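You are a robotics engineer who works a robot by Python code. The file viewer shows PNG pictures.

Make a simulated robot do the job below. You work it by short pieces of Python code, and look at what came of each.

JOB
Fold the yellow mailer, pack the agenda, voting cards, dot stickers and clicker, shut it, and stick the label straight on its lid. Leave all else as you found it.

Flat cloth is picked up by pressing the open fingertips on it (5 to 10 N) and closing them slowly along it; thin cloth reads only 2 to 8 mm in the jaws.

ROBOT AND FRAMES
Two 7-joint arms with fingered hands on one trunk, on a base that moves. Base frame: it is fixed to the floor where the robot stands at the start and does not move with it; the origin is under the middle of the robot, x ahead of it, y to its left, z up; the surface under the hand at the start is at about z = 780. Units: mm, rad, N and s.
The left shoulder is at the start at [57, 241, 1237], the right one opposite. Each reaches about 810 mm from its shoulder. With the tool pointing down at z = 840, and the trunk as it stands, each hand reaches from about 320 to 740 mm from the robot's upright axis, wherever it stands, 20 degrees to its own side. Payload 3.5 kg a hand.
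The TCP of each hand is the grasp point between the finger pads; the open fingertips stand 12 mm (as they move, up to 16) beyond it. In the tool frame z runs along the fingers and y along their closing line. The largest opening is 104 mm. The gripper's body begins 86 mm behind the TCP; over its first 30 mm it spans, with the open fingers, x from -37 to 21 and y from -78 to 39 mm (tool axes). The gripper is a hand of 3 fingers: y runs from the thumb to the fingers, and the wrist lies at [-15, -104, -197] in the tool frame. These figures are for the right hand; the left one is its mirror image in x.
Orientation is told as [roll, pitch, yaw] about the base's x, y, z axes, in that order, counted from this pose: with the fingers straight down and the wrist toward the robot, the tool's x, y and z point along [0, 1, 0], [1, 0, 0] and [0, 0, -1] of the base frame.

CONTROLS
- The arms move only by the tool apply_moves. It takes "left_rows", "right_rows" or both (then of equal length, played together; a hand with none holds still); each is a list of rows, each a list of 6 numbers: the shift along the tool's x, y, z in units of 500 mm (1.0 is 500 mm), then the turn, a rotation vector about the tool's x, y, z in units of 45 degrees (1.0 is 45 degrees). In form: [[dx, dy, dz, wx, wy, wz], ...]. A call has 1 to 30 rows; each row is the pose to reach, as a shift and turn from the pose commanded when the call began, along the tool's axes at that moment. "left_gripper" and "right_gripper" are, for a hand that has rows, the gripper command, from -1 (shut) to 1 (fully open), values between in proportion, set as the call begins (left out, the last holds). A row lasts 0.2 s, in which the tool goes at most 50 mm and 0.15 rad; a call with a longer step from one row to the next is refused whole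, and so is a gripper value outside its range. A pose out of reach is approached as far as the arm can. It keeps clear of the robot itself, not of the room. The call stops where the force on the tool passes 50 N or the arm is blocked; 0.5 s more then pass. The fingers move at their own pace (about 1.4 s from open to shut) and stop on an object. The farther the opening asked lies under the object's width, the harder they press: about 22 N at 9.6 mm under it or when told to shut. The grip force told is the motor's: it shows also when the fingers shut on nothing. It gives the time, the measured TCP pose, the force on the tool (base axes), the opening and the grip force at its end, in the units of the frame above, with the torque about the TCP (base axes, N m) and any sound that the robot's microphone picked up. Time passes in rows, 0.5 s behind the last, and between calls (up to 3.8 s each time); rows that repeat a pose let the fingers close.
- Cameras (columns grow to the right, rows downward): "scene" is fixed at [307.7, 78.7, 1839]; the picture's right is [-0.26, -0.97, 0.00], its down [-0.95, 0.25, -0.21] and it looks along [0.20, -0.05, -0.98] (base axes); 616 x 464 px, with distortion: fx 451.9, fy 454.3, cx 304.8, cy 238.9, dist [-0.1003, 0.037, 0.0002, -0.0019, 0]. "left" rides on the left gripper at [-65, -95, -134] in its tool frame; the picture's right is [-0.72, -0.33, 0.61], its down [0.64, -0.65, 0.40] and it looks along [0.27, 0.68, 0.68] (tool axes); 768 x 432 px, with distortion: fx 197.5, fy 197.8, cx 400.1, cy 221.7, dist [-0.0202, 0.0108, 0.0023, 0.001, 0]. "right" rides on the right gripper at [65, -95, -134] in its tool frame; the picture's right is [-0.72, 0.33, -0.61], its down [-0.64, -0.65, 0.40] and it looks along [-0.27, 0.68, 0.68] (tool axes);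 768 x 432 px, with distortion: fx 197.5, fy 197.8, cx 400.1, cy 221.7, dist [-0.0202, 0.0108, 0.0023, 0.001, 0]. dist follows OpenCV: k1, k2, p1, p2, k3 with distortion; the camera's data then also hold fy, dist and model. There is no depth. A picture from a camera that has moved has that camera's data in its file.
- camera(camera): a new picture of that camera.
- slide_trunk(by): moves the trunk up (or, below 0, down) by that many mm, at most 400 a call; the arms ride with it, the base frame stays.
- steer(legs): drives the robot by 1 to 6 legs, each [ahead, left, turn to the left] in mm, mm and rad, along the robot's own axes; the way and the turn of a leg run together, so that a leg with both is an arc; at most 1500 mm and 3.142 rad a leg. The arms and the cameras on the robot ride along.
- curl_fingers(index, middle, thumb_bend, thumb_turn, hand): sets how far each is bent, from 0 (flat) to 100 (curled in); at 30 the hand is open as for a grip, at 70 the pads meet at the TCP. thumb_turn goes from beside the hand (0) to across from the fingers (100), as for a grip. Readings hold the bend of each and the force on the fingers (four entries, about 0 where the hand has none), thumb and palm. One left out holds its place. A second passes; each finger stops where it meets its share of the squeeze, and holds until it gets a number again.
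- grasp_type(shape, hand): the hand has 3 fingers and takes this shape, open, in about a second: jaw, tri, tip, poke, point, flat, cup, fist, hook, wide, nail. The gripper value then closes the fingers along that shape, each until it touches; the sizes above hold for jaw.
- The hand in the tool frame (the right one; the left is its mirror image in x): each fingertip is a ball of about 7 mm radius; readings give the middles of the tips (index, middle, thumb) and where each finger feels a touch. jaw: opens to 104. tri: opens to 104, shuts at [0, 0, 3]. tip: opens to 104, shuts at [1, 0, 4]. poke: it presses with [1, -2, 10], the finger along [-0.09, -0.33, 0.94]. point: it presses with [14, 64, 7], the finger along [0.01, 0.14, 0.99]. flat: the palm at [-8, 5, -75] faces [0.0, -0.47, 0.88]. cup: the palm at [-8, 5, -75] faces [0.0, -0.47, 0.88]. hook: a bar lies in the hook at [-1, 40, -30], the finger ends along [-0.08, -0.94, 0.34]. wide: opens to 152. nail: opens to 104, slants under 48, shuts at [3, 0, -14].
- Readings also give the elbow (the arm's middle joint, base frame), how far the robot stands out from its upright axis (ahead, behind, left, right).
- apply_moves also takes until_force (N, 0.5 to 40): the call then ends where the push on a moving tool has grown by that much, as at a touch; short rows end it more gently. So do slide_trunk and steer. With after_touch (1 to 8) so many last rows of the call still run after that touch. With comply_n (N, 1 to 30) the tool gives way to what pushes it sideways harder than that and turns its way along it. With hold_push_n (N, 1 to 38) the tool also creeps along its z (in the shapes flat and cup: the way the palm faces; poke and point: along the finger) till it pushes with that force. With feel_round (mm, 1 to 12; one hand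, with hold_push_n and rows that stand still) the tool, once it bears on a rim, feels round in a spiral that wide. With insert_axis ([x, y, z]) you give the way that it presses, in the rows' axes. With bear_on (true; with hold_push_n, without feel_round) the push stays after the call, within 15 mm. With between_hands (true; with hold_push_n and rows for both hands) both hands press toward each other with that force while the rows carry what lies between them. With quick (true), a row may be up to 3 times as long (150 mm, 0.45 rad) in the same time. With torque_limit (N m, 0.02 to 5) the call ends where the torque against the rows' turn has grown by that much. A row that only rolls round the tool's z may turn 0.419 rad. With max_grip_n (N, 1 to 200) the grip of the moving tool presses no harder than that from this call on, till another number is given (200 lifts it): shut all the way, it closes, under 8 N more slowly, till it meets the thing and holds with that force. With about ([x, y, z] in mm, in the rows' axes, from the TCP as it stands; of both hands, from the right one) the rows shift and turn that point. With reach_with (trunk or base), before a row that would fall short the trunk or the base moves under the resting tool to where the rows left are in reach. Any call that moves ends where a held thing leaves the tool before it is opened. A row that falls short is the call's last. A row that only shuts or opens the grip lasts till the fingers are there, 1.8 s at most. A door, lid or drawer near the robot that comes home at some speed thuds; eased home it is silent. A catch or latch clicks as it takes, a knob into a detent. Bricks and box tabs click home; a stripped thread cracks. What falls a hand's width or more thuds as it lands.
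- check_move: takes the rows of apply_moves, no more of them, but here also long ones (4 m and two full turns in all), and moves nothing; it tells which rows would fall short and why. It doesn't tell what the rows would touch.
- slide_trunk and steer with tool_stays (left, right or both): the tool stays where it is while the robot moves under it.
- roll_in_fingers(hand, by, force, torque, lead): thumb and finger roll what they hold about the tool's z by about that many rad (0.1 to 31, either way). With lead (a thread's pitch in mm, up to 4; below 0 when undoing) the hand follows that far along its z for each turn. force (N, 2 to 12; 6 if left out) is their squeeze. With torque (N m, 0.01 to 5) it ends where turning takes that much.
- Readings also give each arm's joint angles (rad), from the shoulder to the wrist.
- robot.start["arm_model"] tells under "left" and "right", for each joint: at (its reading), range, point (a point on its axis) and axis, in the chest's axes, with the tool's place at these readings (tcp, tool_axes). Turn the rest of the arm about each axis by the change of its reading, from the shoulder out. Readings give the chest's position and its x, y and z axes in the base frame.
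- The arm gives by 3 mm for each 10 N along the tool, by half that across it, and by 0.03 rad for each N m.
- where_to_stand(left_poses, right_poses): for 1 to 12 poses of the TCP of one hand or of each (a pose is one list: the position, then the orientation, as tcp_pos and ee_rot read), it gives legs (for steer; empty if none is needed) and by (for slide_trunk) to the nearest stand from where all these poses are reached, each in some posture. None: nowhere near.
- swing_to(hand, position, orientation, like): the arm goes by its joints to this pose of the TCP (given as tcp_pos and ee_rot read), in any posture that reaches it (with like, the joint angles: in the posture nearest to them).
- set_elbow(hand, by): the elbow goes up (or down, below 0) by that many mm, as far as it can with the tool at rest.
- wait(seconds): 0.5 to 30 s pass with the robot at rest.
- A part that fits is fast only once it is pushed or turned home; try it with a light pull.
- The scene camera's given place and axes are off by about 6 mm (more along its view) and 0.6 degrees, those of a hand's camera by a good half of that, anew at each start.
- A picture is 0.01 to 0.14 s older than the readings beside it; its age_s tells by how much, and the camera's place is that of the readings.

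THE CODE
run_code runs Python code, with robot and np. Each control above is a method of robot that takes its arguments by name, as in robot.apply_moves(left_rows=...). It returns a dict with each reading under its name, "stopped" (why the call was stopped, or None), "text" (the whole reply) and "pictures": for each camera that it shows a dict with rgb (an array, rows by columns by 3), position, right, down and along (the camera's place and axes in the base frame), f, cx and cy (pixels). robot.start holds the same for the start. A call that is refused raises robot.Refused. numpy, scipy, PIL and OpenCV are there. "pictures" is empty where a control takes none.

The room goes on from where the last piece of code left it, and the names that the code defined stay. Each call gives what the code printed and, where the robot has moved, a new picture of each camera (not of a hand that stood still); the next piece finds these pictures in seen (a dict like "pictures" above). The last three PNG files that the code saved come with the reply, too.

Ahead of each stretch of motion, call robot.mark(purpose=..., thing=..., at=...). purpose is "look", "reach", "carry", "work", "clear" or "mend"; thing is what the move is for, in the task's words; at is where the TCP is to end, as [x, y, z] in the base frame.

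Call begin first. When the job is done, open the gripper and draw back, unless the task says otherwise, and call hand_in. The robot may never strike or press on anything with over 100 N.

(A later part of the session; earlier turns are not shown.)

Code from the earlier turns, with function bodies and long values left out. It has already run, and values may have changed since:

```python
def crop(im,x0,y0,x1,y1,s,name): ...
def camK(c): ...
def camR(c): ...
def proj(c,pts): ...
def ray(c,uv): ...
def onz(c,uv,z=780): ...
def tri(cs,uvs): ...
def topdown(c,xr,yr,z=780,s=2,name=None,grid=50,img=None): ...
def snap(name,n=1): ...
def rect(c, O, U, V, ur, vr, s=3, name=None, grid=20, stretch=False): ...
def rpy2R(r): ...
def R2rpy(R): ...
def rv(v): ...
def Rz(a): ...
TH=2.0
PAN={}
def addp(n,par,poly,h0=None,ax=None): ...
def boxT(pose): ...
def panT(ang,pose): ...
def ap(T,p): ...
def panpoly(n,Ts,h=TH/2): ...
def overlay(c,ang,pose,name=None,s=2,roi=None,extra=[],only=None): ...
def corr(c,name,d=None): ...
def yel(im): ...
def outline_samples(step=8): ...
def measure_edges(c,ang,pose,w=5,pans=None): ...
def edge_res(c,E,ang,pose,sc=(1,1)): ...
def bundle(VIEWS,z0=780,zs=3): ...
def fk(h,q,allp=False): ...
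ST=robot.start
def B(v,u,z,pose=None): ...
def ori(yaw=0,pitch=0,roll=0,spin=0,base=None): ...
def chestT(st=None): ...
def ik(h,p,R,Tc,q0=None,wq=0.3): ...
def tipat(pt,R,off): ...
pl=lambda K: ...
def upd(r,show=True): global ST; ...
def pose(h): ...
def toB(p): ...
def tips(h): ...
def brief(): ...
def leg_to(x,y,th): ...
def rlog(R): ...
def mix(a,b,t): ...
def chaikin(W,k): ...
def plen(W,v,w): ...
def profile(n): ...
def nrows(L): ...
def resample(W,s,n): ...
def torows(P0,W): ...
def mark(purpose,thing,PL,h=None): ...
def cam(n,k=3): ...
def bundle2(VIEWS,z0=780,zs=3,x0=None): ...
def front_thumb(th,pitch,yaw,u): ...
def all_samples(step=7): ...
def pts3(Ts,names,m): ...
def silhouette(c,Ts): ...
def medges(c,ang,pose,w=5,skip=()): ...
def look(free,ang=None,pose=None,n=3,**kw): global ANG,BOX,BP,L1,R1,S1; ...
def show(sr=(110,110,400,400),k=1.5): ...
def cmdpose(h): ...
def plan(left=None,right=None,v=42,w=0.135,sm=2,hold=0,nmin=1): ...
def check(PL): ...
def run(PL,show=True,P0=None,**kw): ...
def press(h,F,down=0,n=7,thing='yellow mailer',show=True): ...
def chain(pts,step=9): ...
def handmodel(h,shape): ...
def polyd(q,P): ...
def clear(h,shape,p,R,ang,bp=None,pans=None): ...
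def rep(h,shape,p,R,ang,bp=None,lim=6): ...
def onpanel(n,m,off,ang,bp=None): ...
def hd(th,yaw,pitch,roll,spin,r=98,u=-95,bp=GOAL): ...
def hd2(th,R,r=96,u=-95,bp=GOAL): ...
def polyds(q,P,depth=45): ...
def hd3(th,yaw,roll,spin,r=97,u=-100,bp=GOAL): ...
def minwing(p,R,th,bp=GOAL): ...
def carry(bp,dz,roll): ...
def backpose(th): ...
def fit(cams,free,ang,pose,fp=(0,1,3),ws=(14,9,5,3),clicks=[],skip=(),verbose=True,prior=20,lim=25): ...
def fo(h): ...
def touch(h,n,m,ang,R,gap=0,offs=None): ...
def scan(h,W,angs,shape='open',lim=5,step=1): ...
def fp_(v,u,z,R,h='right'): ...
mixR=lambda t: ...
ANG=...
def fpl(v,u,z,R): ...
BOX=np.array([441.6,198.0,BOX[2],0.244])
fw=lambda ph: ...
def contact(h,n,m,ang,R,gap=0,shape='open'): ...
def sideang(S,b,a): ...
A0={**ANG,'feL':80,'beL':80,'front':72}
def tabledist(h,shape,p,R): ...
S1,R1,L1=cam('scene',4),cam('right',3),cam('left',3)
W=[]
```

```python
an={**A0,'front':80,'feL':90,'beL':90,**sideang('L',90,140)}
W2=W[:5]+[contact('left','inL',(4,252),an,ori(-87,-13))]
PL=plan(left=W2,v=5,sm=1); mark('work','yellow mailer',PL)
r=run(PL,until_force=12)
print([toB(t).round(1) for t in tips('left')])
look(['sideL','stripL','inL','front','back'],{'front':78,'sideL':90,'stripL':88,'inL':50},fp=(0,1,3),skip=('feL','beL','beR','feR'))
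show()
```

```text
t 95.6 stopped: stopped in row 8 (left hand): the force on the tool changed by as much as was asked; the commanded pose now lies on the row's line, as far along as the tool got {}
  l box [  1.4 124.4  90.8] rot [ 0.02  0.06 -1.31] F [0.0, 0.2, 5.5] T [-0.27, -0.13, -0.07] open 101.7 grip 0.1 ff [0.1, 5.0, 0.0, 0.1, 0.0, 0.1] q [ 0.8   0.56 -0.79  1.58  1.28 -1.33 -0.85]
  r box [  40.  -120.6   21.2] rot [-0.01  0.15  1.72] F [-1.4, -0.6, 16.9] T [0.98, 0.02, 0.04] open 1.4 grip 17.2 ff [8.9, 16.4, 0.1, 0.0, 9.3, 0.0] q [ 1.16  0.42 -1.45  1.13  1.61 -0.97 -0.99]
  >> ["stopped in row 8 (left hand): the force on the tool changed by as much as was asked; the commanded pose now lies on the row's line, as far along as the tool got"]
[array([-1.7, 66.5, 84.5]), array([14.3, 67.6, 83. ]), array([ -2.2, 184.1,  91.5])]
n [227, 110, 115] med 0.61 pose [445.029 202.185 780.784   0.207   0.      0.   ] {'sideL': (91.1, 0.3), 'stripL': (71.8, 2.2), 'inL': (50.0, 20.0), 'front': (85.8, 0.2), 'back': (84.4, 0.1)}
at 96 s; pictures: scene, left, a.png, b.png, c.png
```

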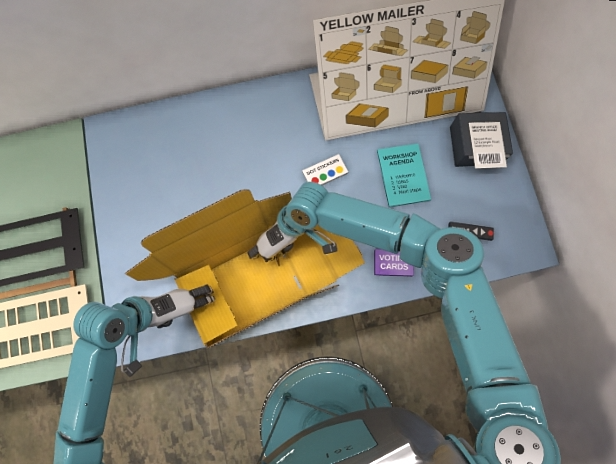

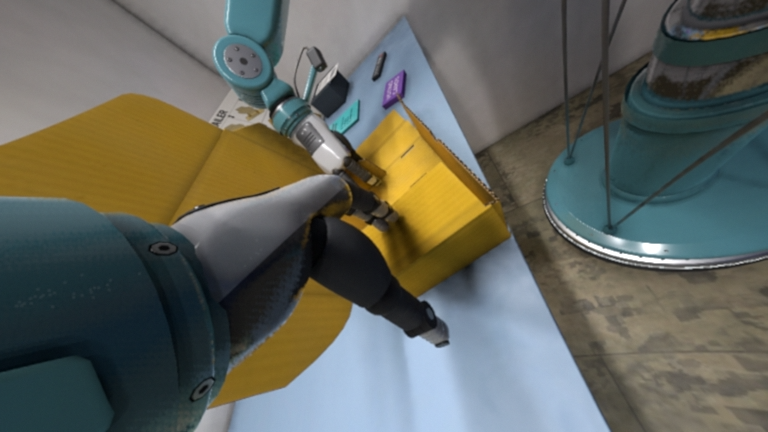

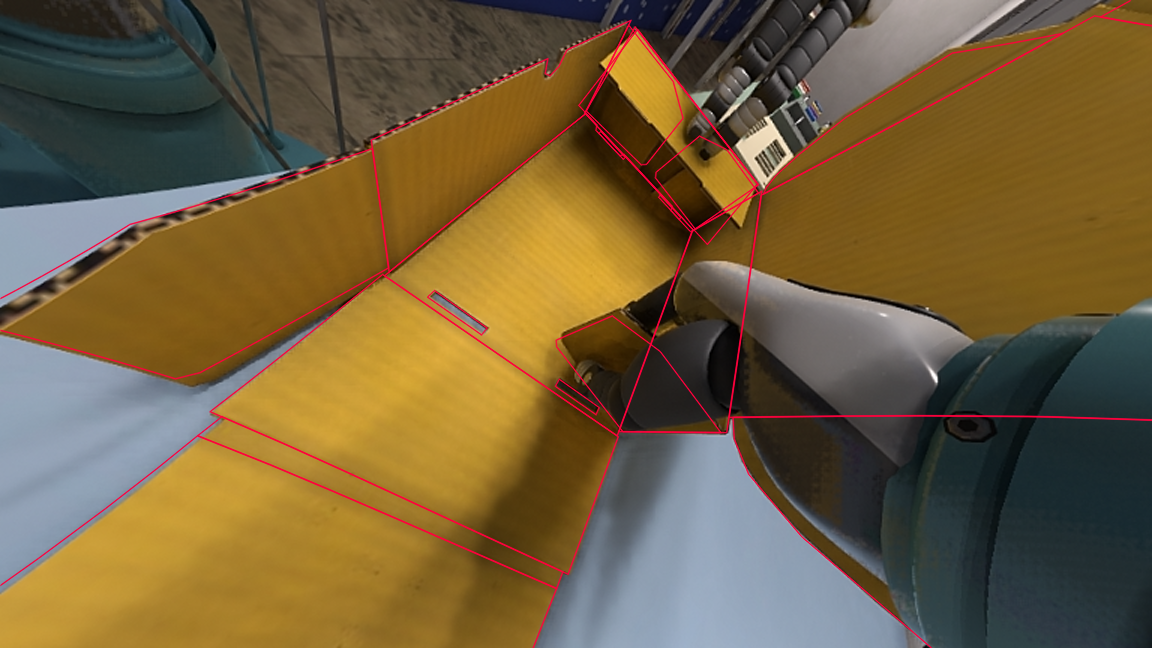

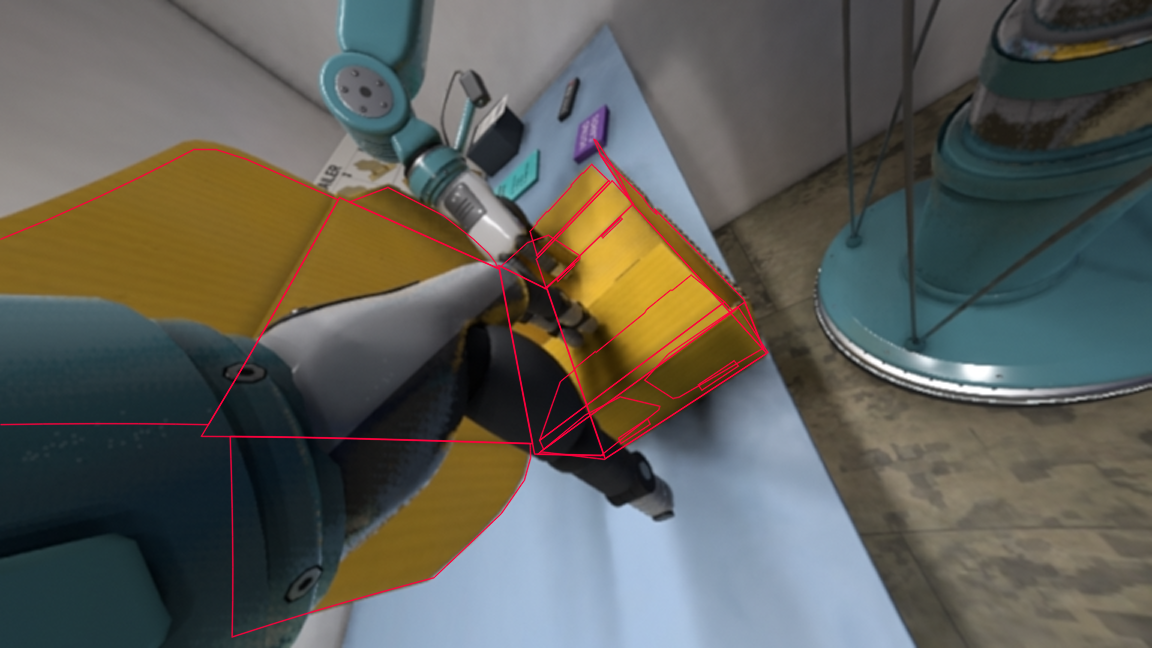

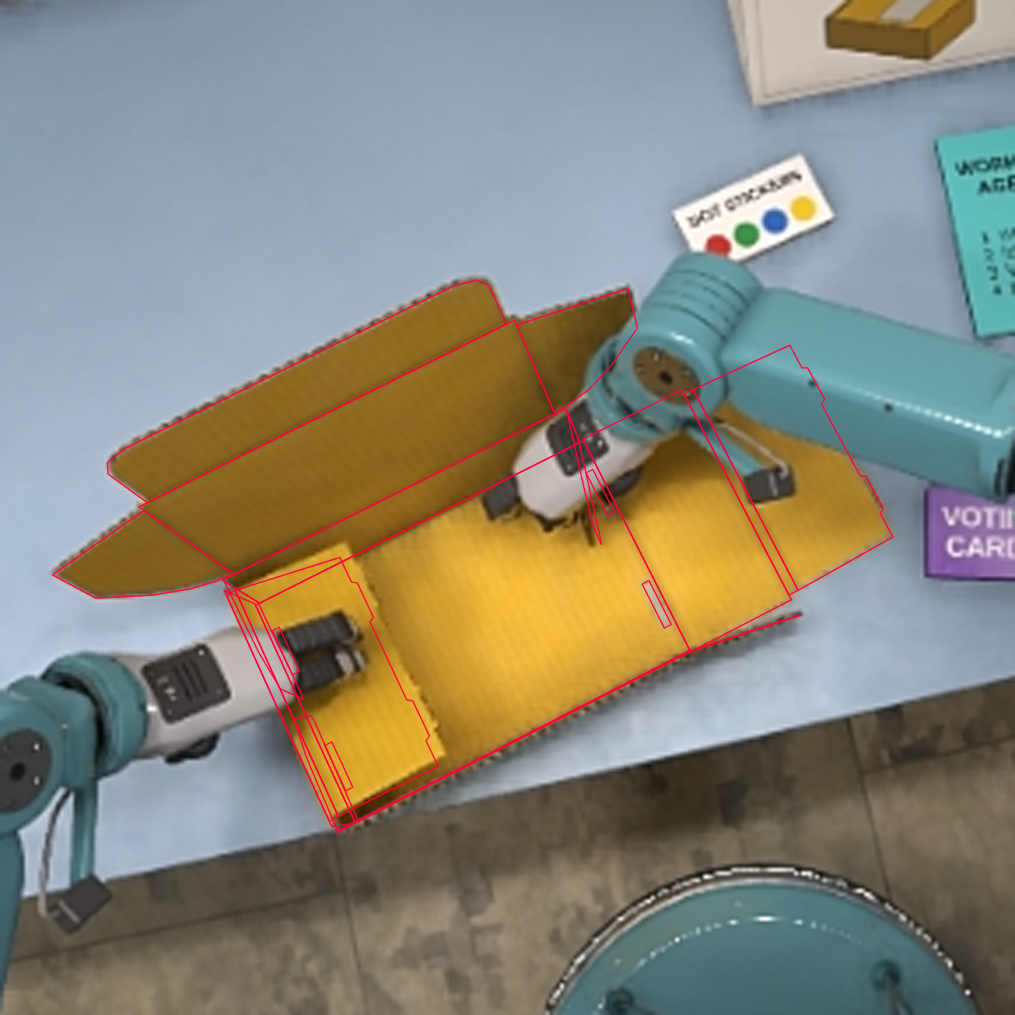

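```python
ANG,BP=fit([S1,R1,L1],['sideL','stripL','inL','front','back'],{**ANG,'stripL':70,'inL':22},BOX,skip=('feL','beL','beR','feR'))
BOX=BP[:4].copy()
overlay(R1,ANG,BP,'a.png',5,(360,0,560,190))
R5=cam('right',6); crop(R5['rgb'],360,0,560,190,5,'b.png')
L5=cam('left',6); crop(L5['rgb'],330,90,560,350,4,'c.png')
print(r['text'])
```

```text
n [227, 108, 115] med 0.6 pose [445.06  202.2   780.784   0.207   0.      0.   ] {'sideL': (91.1, 0.3), 'stripL': (71.4, 2.1), 'inL': (17.3, 15.3), 'front': (85.8, 0.2), 'back': (84.4, 0.1)}
t: 95.6
left_tcp_pos: [422.1, 324.6, 871.6]
left_ee_rot: [0.015, 0.055, -1.307]
left_contact_force: [0.0, 0.2, 5.5]
left_ft_torque: [-0.27, -0.13, -0.07]
left_opening: 101.7
left_grasp_force: 0.1
left_shape: jaw
left_bend: [31.0, 31.0, 30.0, 97.0]
left_finger forces: [0.1, 5.0, 0.0, 0.1, 0.0, 0.1]
left_fingertips: [[-6.4, 57.9, 3.0], [9.6, 57.8, 4.8], [-0.2, -59.8, 2.6]]
left_touch: [-, [7.4, 60.9, 12.0], -]
left_joint angles: [0.799, 0.557, -0.789, 1.58, 1.281, -1.333, -0.853]
left_elbow: [153.0, 524.7, 1046.1]
right_tcp_pos: [510.1, 92.7, 802.0]
right_ee_rot: [-0.009, 0.154, 1.725]
right_contact_force: [-1.4, -0.6, 16.9]
right_still pressing with: 18
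right_ft_torque: [0.98, 0.02, 0.04]
right_opening: 1.4
right_grasp_force: 17.2
right_shape: fingers
right_bend: [57.0, 34.0, 80.0, 99.0]
right_finger forces: [8.9, 16.4, 0.1, 0.0, 9.3, 0.0]
right_fingertips: [[6.6, 21.5, 5.1], [-12.3, 53.7, 2.6], [8.8, 8.3, -3.5]]
right_touch: [[7.7, 18.6, 6.2], [-7.6, 55.7, 10.8], [6.4, 13.6, -4.2]]
right_joint angles: [1.164, 0.424, -1.45, 1.126, 1.606, -0.974, -0.993]
right_elbow: [356.8, -173.4, 1099.7]
left joints allow a turn about the tool's z of: [2.443, -2.618]
trunk travel left (down, up): [-333.0, 421.0]
robot x, y, heading: [-17.3, 101.7, 0.194]
stands out: [574.0, 240.0, 460.0, 408.0]
chest position: [21.1, 110.4, 1238.2]
chest axes: [[0.977, 0.188, -0.101], [-0.189, 0.982, 0.0001], [0.0992, 0.019, 0.9949]]
stopped in row 8 (left hand): the force on the tool changed by as much as was asked; the commanded pose now lies on the row's line, as far along as the tool got
at 96 s; pictures: a.png, b.png, c.png
```

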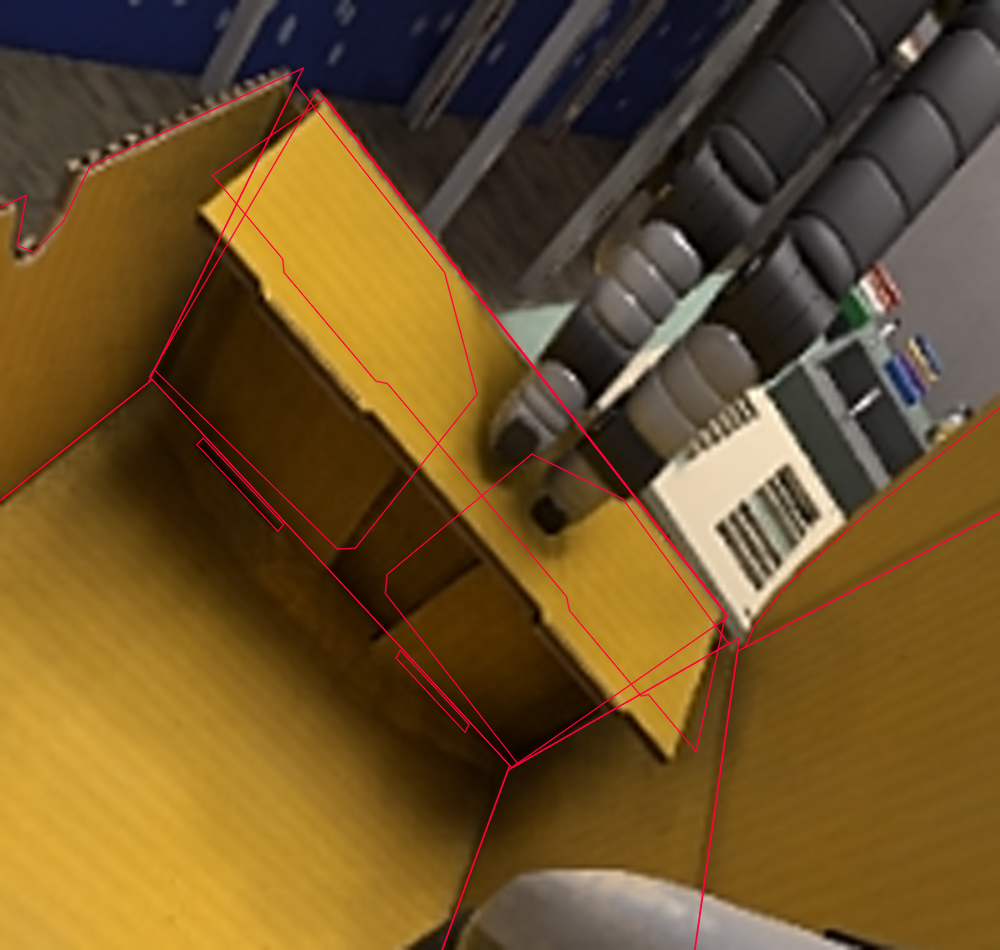

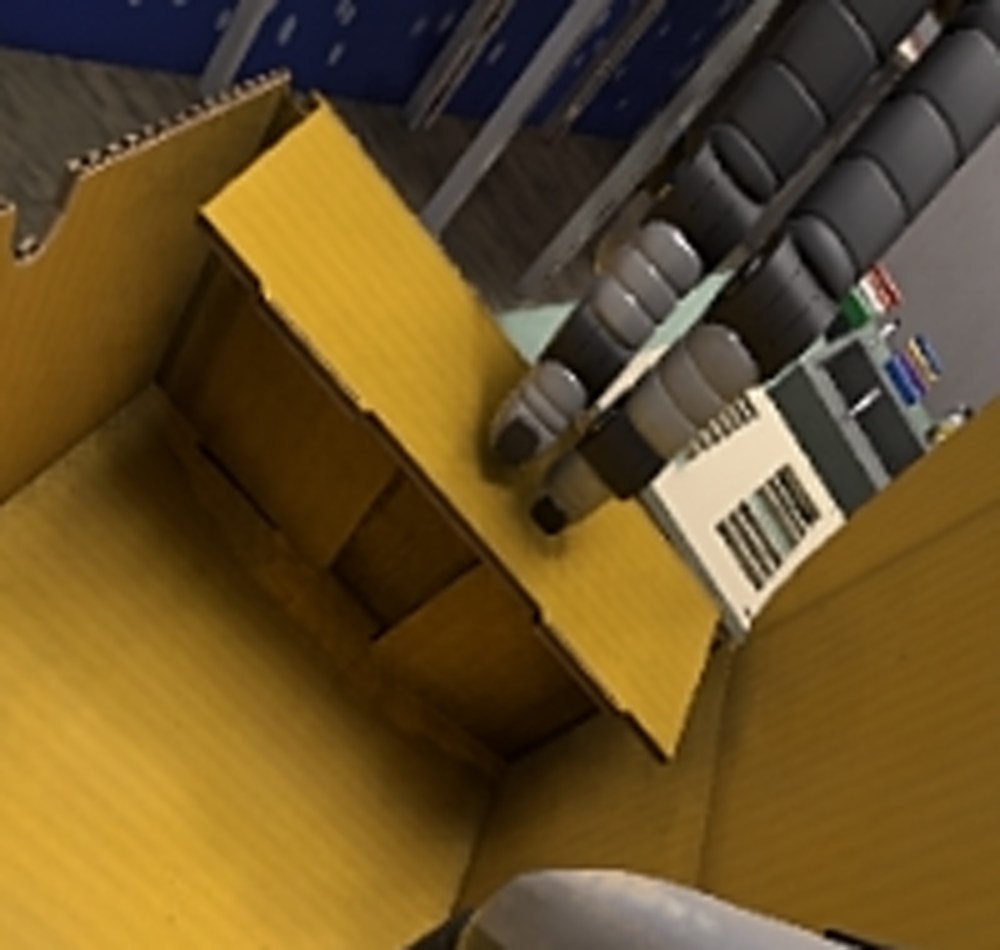

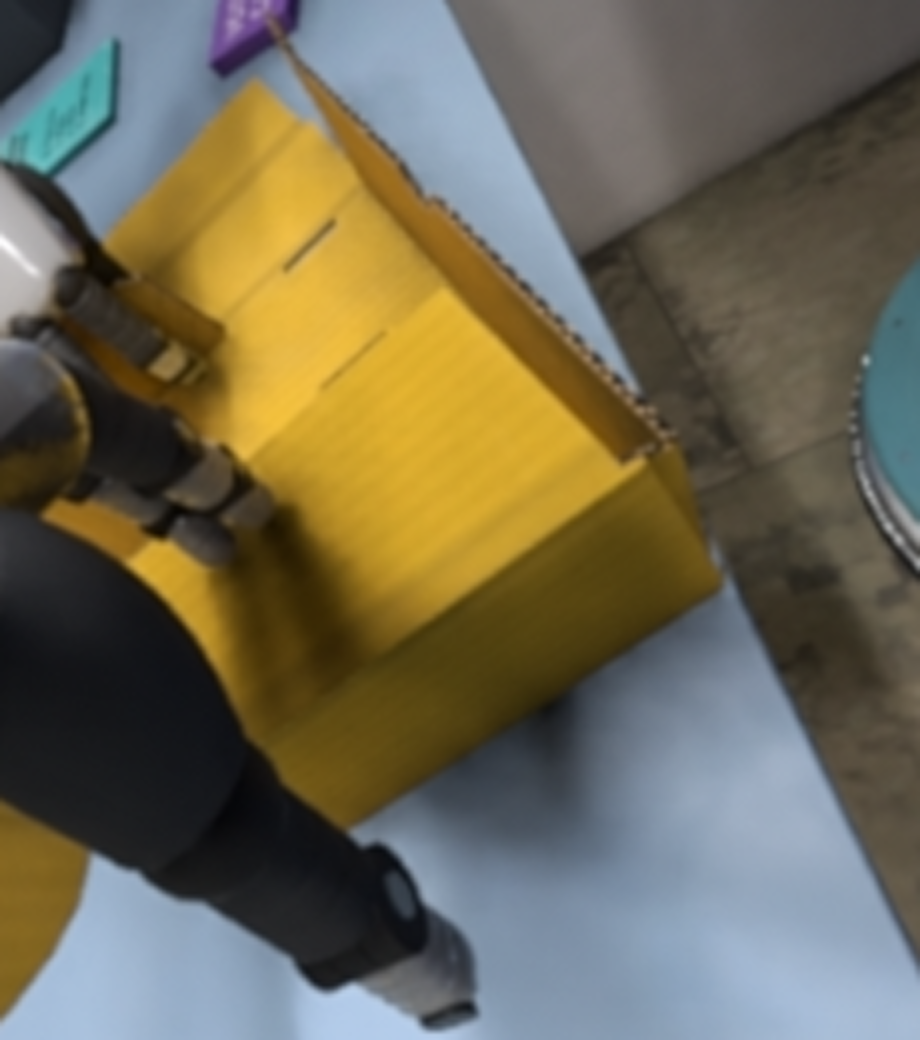

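```python
def rollpath(h,S,steps,yaw,v0=4):
    W=[]
    for a,b,pit,uu in steps:
        an={**A0,'front':86,'feL':90,'beL':90,**sideang(S,b,a)}
        sg=1 if S=='L' else -1
        W.append(contact(h,'in'+S,(v0,sg*uu),an,ori(yaw,pit)))
    return W
W=rollpath('left','L',[(105,90,-5,254),(120,90,-9,254),(135,90,-12,254),(150,90,-15,254)],-87,v0=5)
PL=plan(left=W,v=5,sm=1); mark('work','yellow mailer',PL)
r=run(PL,until_force=18)
print([toB(t).round(1) for t in tips('left')])
R5=cam('right',4); crop(R5['rgb'],360,0,560,190,5,'b.png')
L5=cam('left',4); crop(L5['rgb'],330,90,590,380,3.5,'c.png')
```

```text
t 97.2 stopped: stopped in row 5 (left hand): the force on the tool changed by as much as was asked; the commanded pose now lies on the row's line, as far along as the tool got {}
  l box [  2.9 121.6  89. ] rot [ 0.02  0.08 -1.31] F [0.9, 0.4, 1.4] T [-0.09, -0.09, 0.03] open 101.7 grip 0.0 ff [0.1, 2.1, 0.1, 0.1, 0.1, 0.0] q [ 0.81  0.55 -0.81  1.58  1.25 -1.34 -0.84]
  r box [  41.2 -120.1   21.1] rot [-0.01  0.15  1.72] F [-2.4, 0.6, 17.4] T [1.04, -0.01, -0.09] open 1.9 grip 14.2 ff [5.7, 17.4, 0.0, 0.0, 6.0, 0.1] q [ 1.16  0.42 -1.45  1.13  1.61 -0.97 -0.99]
  >> ["stopped in row 5 (left hand): the force on the tool changed by as much as was asked; the commanded pose now lies on the row's line, as far along as the tool got"]
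[array([-0.3, 63.9, 81. ]), array([16.8, 62.4, 79. ]), array([ -0.5, 181.3,  91.5])]
at 97 s; pictures: scene, left, b.png, c.png
```

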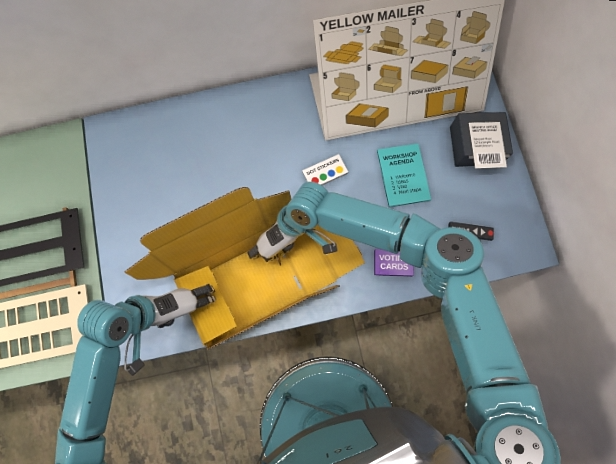

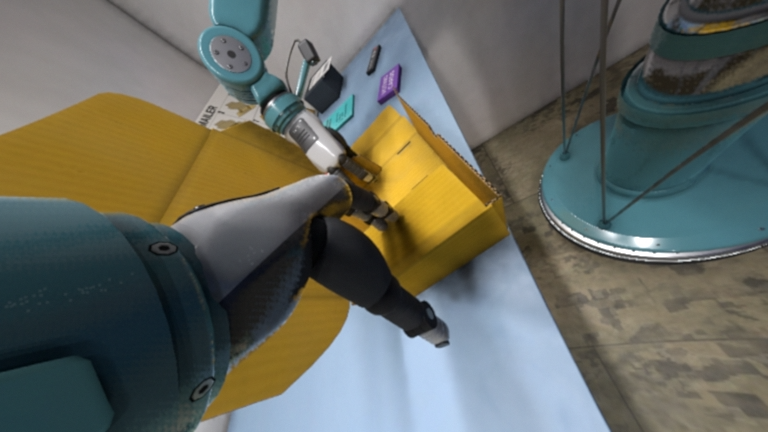

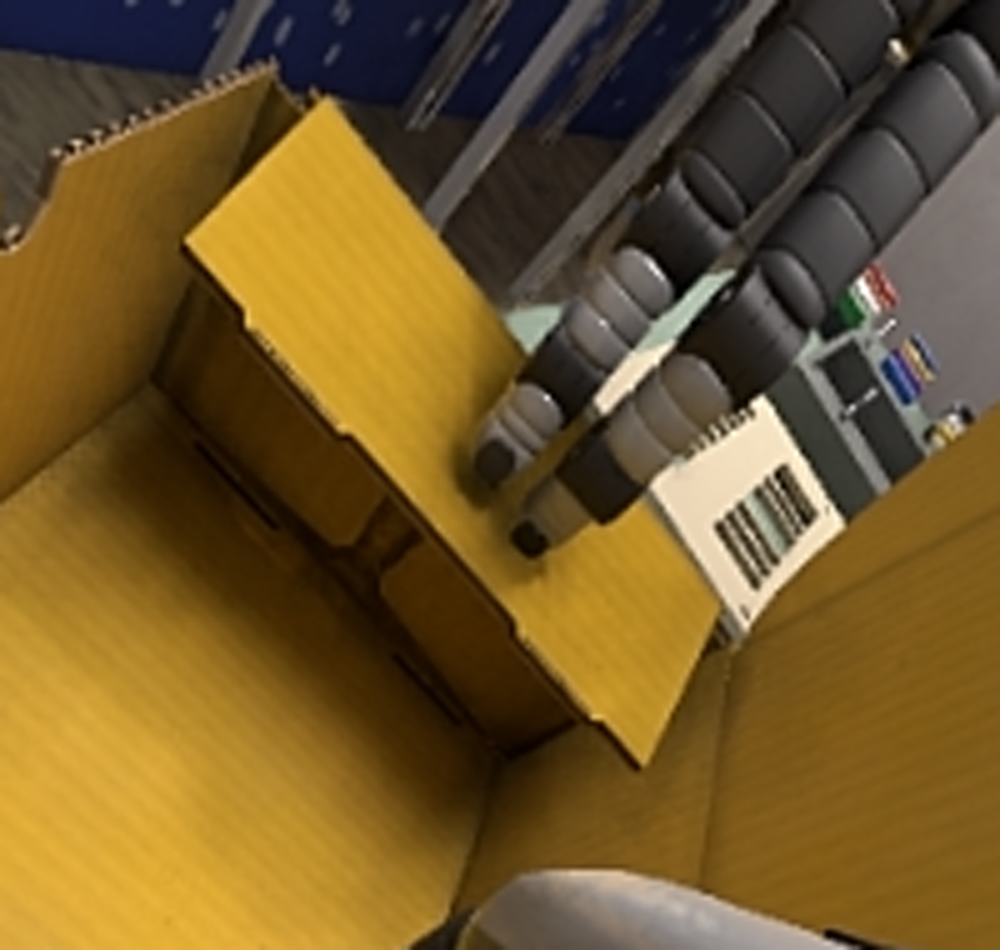

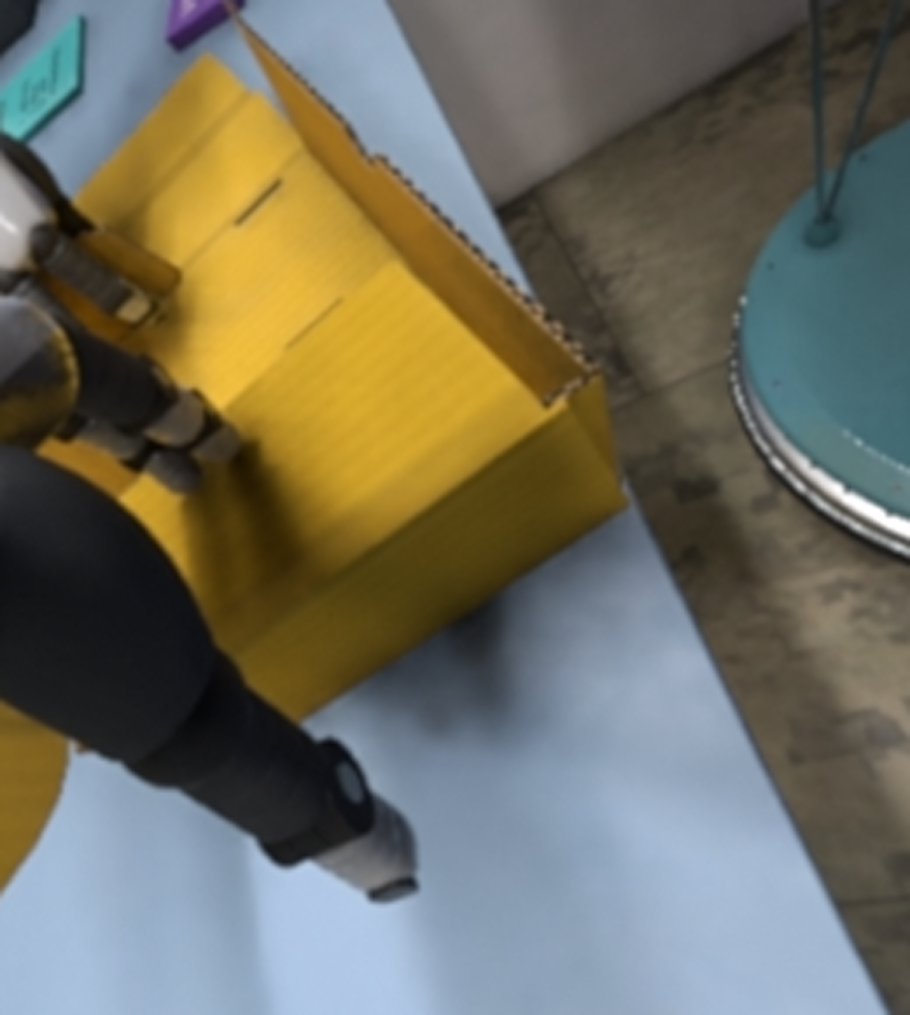

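```python
print(PAN['inL']['poly'].round(1), TH)
S1,R1,L1=cam('scene',4),cam('right',4),cam('left',4)
ANG,BP=fit([S1,R1,L1],['sideL','stripL','inL','front','back'],{**ANG,'stripL':65,'inL':35,'front':81},BOX,skip=('feL','beL','beR','feR'),ws=(9,6,4,3))
overlay(R1,ANG,BP,'a.png',5,(360,0,560,190)); overlay(L1,ANG,BP,'b.png',3.5,(330,90,590,380)); overlay(S1,ANG,BP,'c.png',7,(150,240,280,370))
```

```text
[[-76.9 205.3]
 [ 76.9 205.3]
 [ 74.4 278.8]
 [ 56.5 278.8]
 [ 54.6 282.2]
 [ 29.8 282.2]
 [ 27.8 278.8]
 [-27.8 278.8]
 [-29.8 282.2]
 [-54.6 282.2]
 [-56.5 278.8]
 [-74.4 278.8]] 2.0
n [119, 107, 140] med 0.43 pose [446.198 203.215 780.784   0.206   0.      0.   ] {'sideL': (90.6, 0.3), 'stripL': (62.9, 1.9), 'inL': (42.0, 21.5), 'front': (82.3, 0.2), 'back': (85.0, 0.1)}
at 97 s; pictures: a.png, b.png, c.png
```

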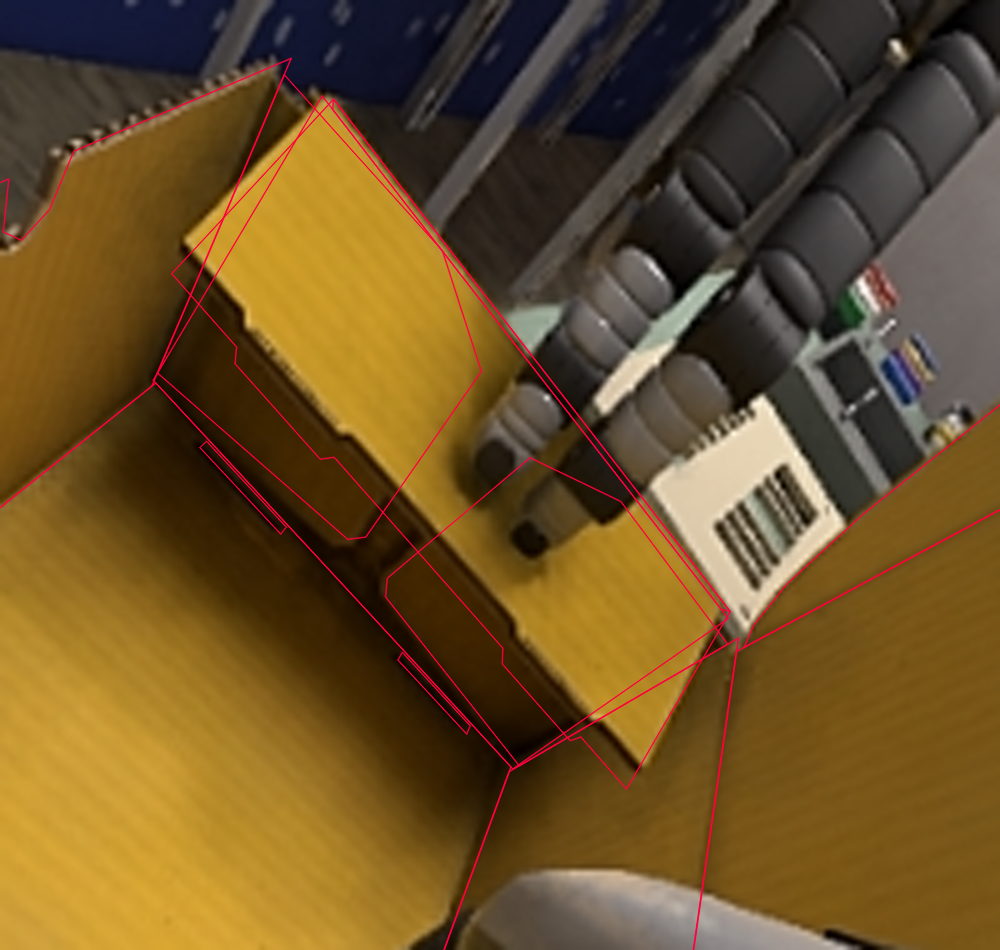

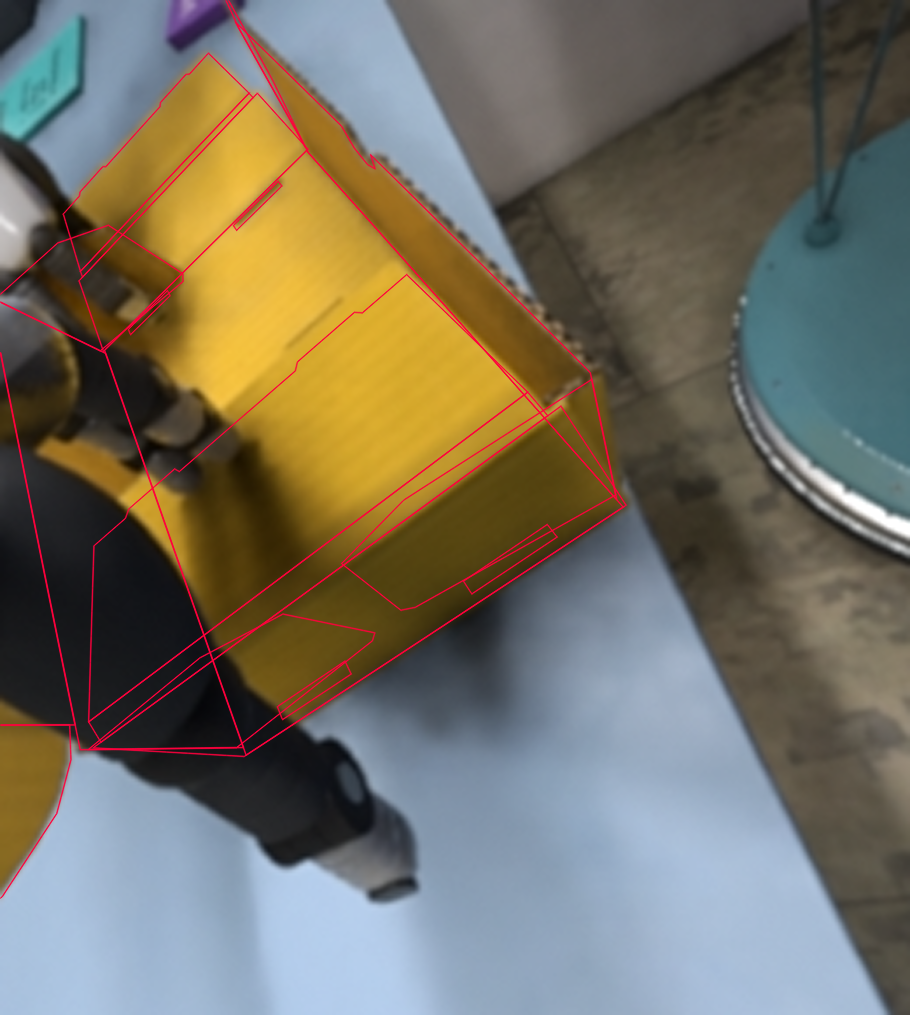

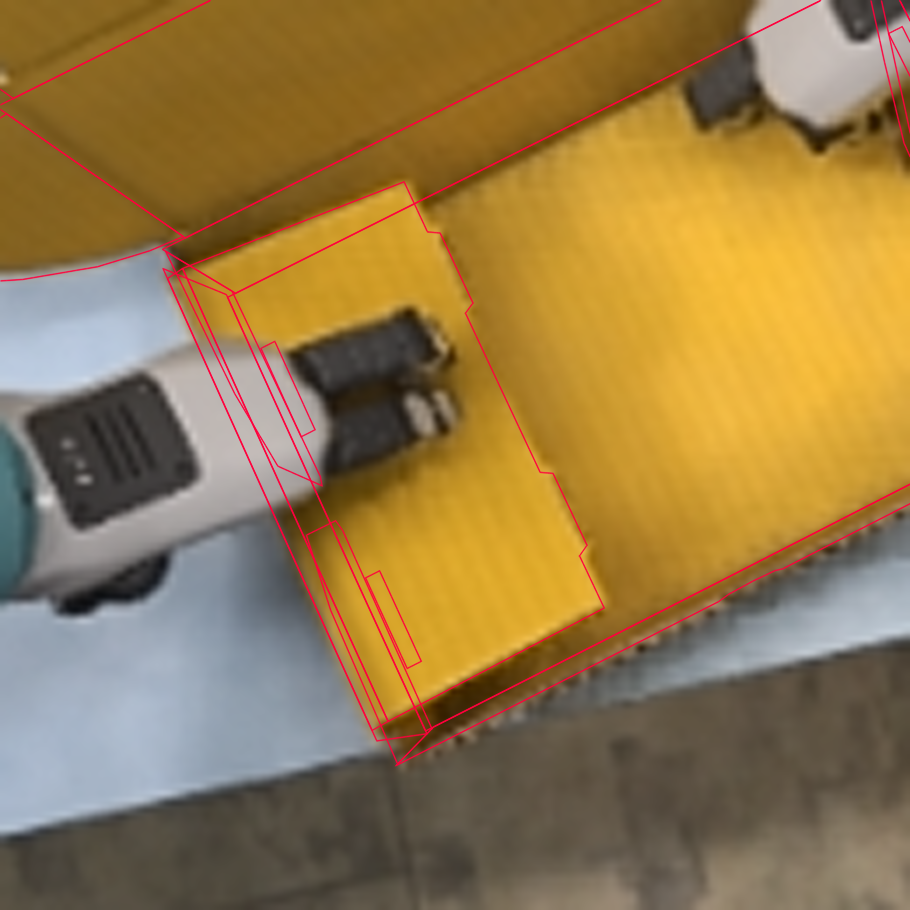

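```python
BOX=BP[:4].copy()
W=rollpath('left','L',[(110,90,-6,256),(122,90,-9,255),(135,90,-12,254),(146,90,-14,254),(156,90,-16,254)],-87,v0=6)
print([toB(p+R@np.mean(fo('left'),0)).round(1) for p,R in W])
PL=plan(left=W,v=5,sm=1); mark('work','yellow mailer',PL)
r=run(PL,until_force=16)
print([toB(t).round(1) for t in tips('left')])
R5=cam('right',4); crop(R5['rgb'],360,0,560,190,5,'b.png')
L5=cam('left',4); crop(L5['rgb'],330,90,590,380,3.5,'c.png')
```

```text
[array([ 6. , 65.7, 68.3]), array([ 6. , 69.5, 57.8]), array([ 6. , 75.6, 48. ]), array([ 6. , 81.8, 40.8]), array([ 6. , 88.5, 35.4])]
t 99.9 stopped: None {}
  l box [ -0.3 144.1  55.9] rot [ 0.    0.27 -1.32] F [1.6, -2.5, 6.0] T [-0.33, -0.14, 0.0] open 101.7 grip 0.0 ff [1.1, 4.2, 0.0, 0.0, 0.0, 0.0] q [ 0.84  0.51 -0.9   1.5   1.13 -1.4  -0.8 ]
  r box [  39.6 -122.6   23.2] rot [-0.01  0.15  1.73] F [-1.3, -2.1, 19.6] T [1.05, -0.04, 0.09] open 1.1 grip 19.2 ff [10.4, 17.9, 0.0, 0.0, 11.3, 0.1] q [ 1.16  0.43 -1.45  1.13  1.61 -0.97 -1.  ]
[array([-3.4, 87.1, 38.2]), array([12.8, 87.6, 35.9]), array([ -3.3, 202.3,  69.5])]
at 100 s; pictures: scene, left, b.png, c.png
```

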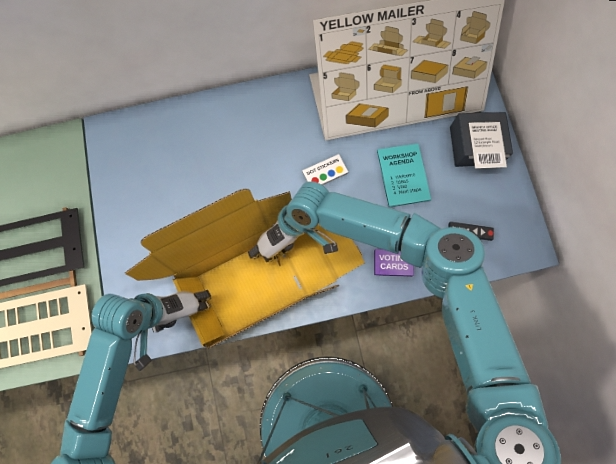

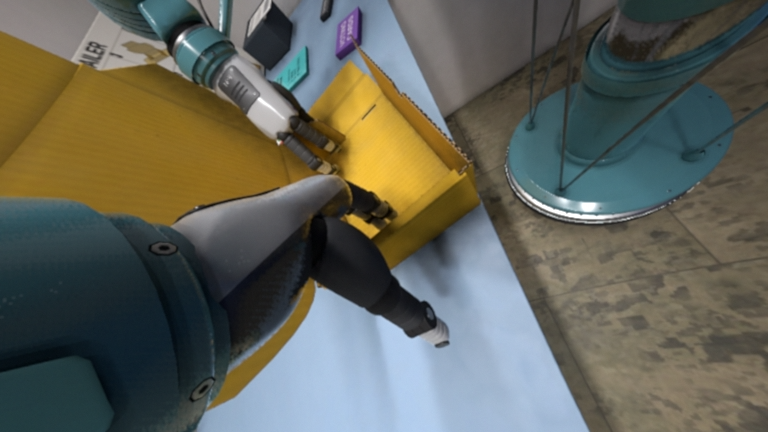

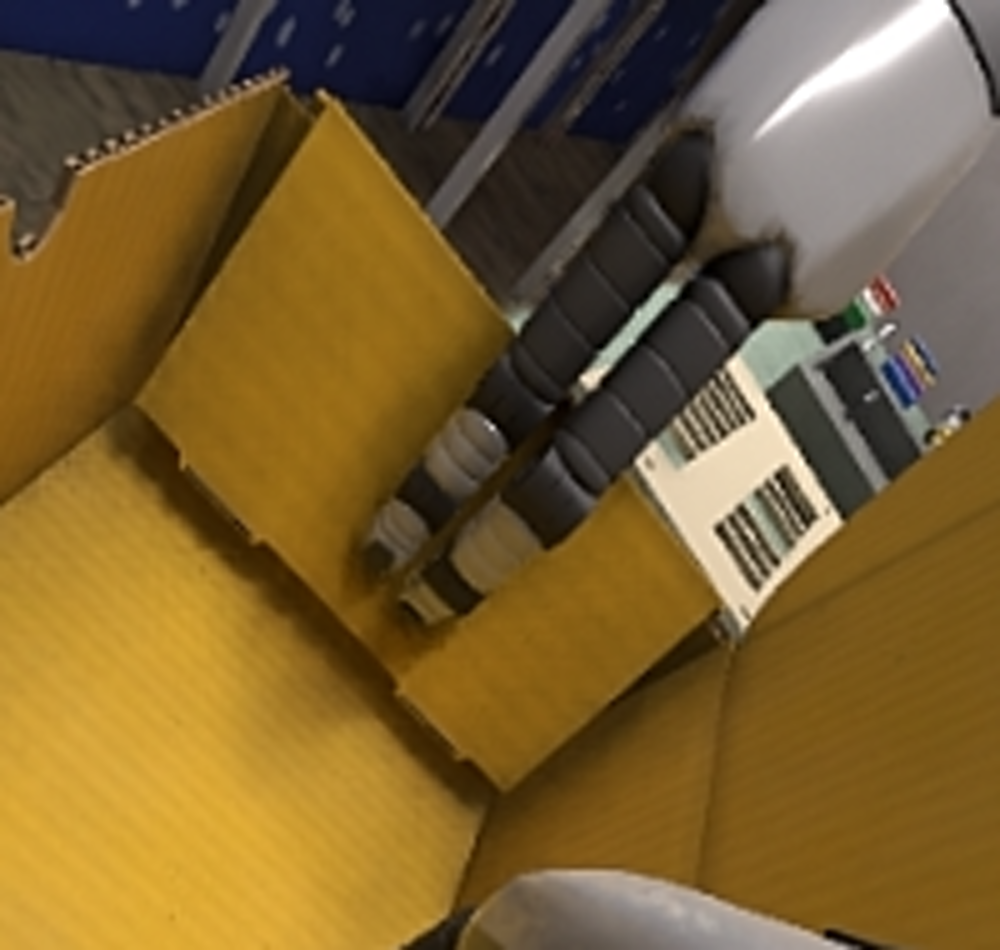

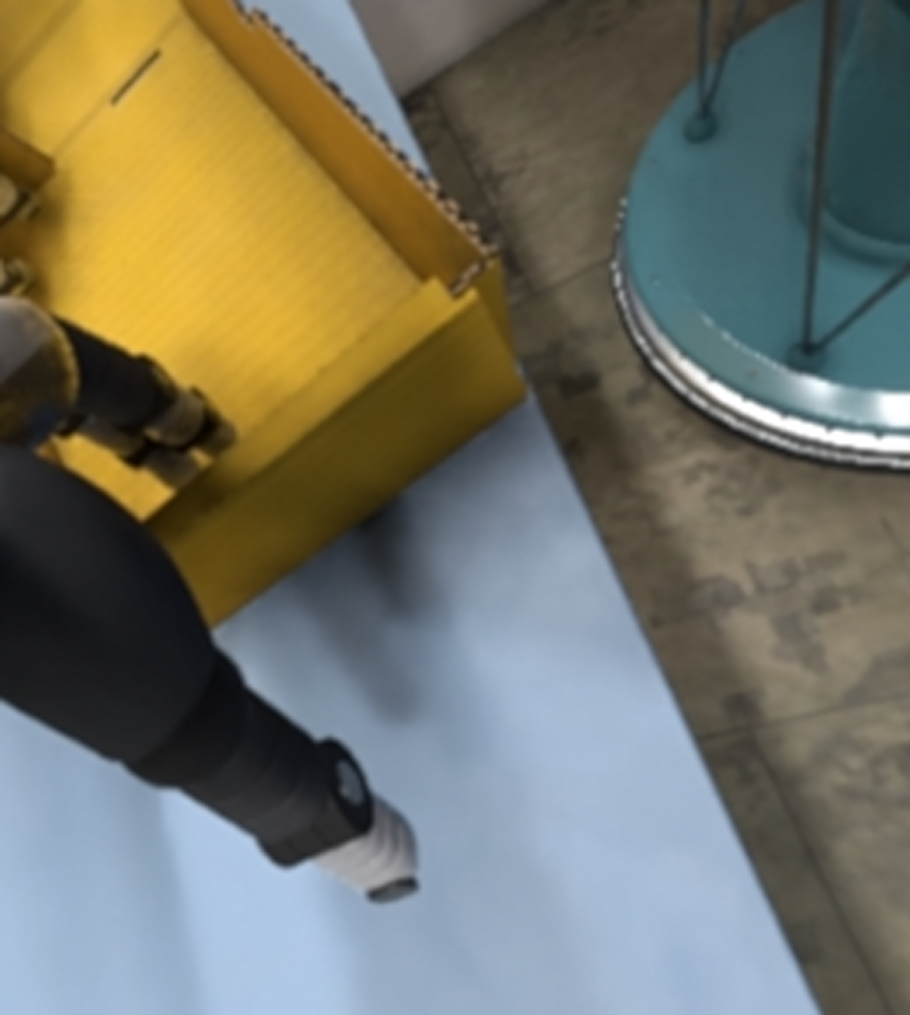

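```python
W=[fp_(6,96,30.5,ori(-88,-17),'left'),fp_(6,103,27,ori(-89,-17),'left'),fp_(6,109,24,ori(-89,-16),'left'),fp_(6,112,22,ori(-89,-15),'left')]
an={**A0,'front':86,'feL':90,'beL':90,**sideang('L',90,180)}
for p,R in W: print(rep('left','open',p,R,an,BOX,8))
PL=plan(left=W,v=4,sm=1); mark('work','yellow mailer',PL)
r=run(PL,until_force=9)
print([toB(t).round(1) for t in tips('left')])
R5=cam('right',4); crop(R5['rgb'],360,0,560,190,5,'b.png')
L5=cam('left',4); crop(L5['rgb'],330,90,590,380,3.5,'c.png')
```

```text
{}
{'stripL/index': 7.0, 'inL/index': 5.4, 'inL/middle': 4.8}
{'feL/index': 4.0, 'beL/index': 6.6, 'beL/middle': 2.7, 'sideL/index': 6.0, 'sideL/middle': 5.7, 'stripL/index': -0.6, 'stripL/middle': 1.6, 'inL/index': -0.6, 'inL/middle': -1.2}
{'feL/index': 1.1, 'beL/index': 4.3, 'beL/middle': -0.2, 'sideL/index': 1.6, 'sideL/middle': 2.7, 'stripL/index': -5.1, 'stripL/middle': -2.8, 'inL/index': -5.1, 'inL/middle': -4.2}
t 102.0 stopped: stopped in row 8 (left hand): the force on the tool changed by as much as was asked; the commanded pose now lies on the row's line, as far along as the tool got {}
  l box [  2.5 155.3  50.2] rot [-0.    0.26 -1.34] F [1.9, -6.2, 1.2] T [-0.17, -0.02, 0.05] open 101.6 grip 0.1 ff [6.1, 0.1, 0.0, 0.0, 0.0, 0.1] q [ 0.84  0.53 -0.9   1.48  1.16 -1.39 -0.87]
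  r box [  39.6 -120.    21.4] rot [-0.01  0.15  1.73] F [-3.5, -0.3, 17.3] T [1.14, 0.07, 0.11] open 1.1 grip 18.7 ff [10.3, 16.9, 0.1, 0.0, 10.8, 0.1] q [ 1.16  0.43 -1.45  1.13  1.61 -0.97 -1.  ]
  >> ["stopped in row 8 (left hand): the force on the tool changed by as much as was asked; the commanded pose now lies on the row's line, as far along as the tool got"]
[array([ -1.7, 104.4,  32.2]), array([ 14.6, 100.7,  31.2]), array([  1. , 213.7,  63.1])]
at 102 s; pictures: scene, left, b.png, c.png
```

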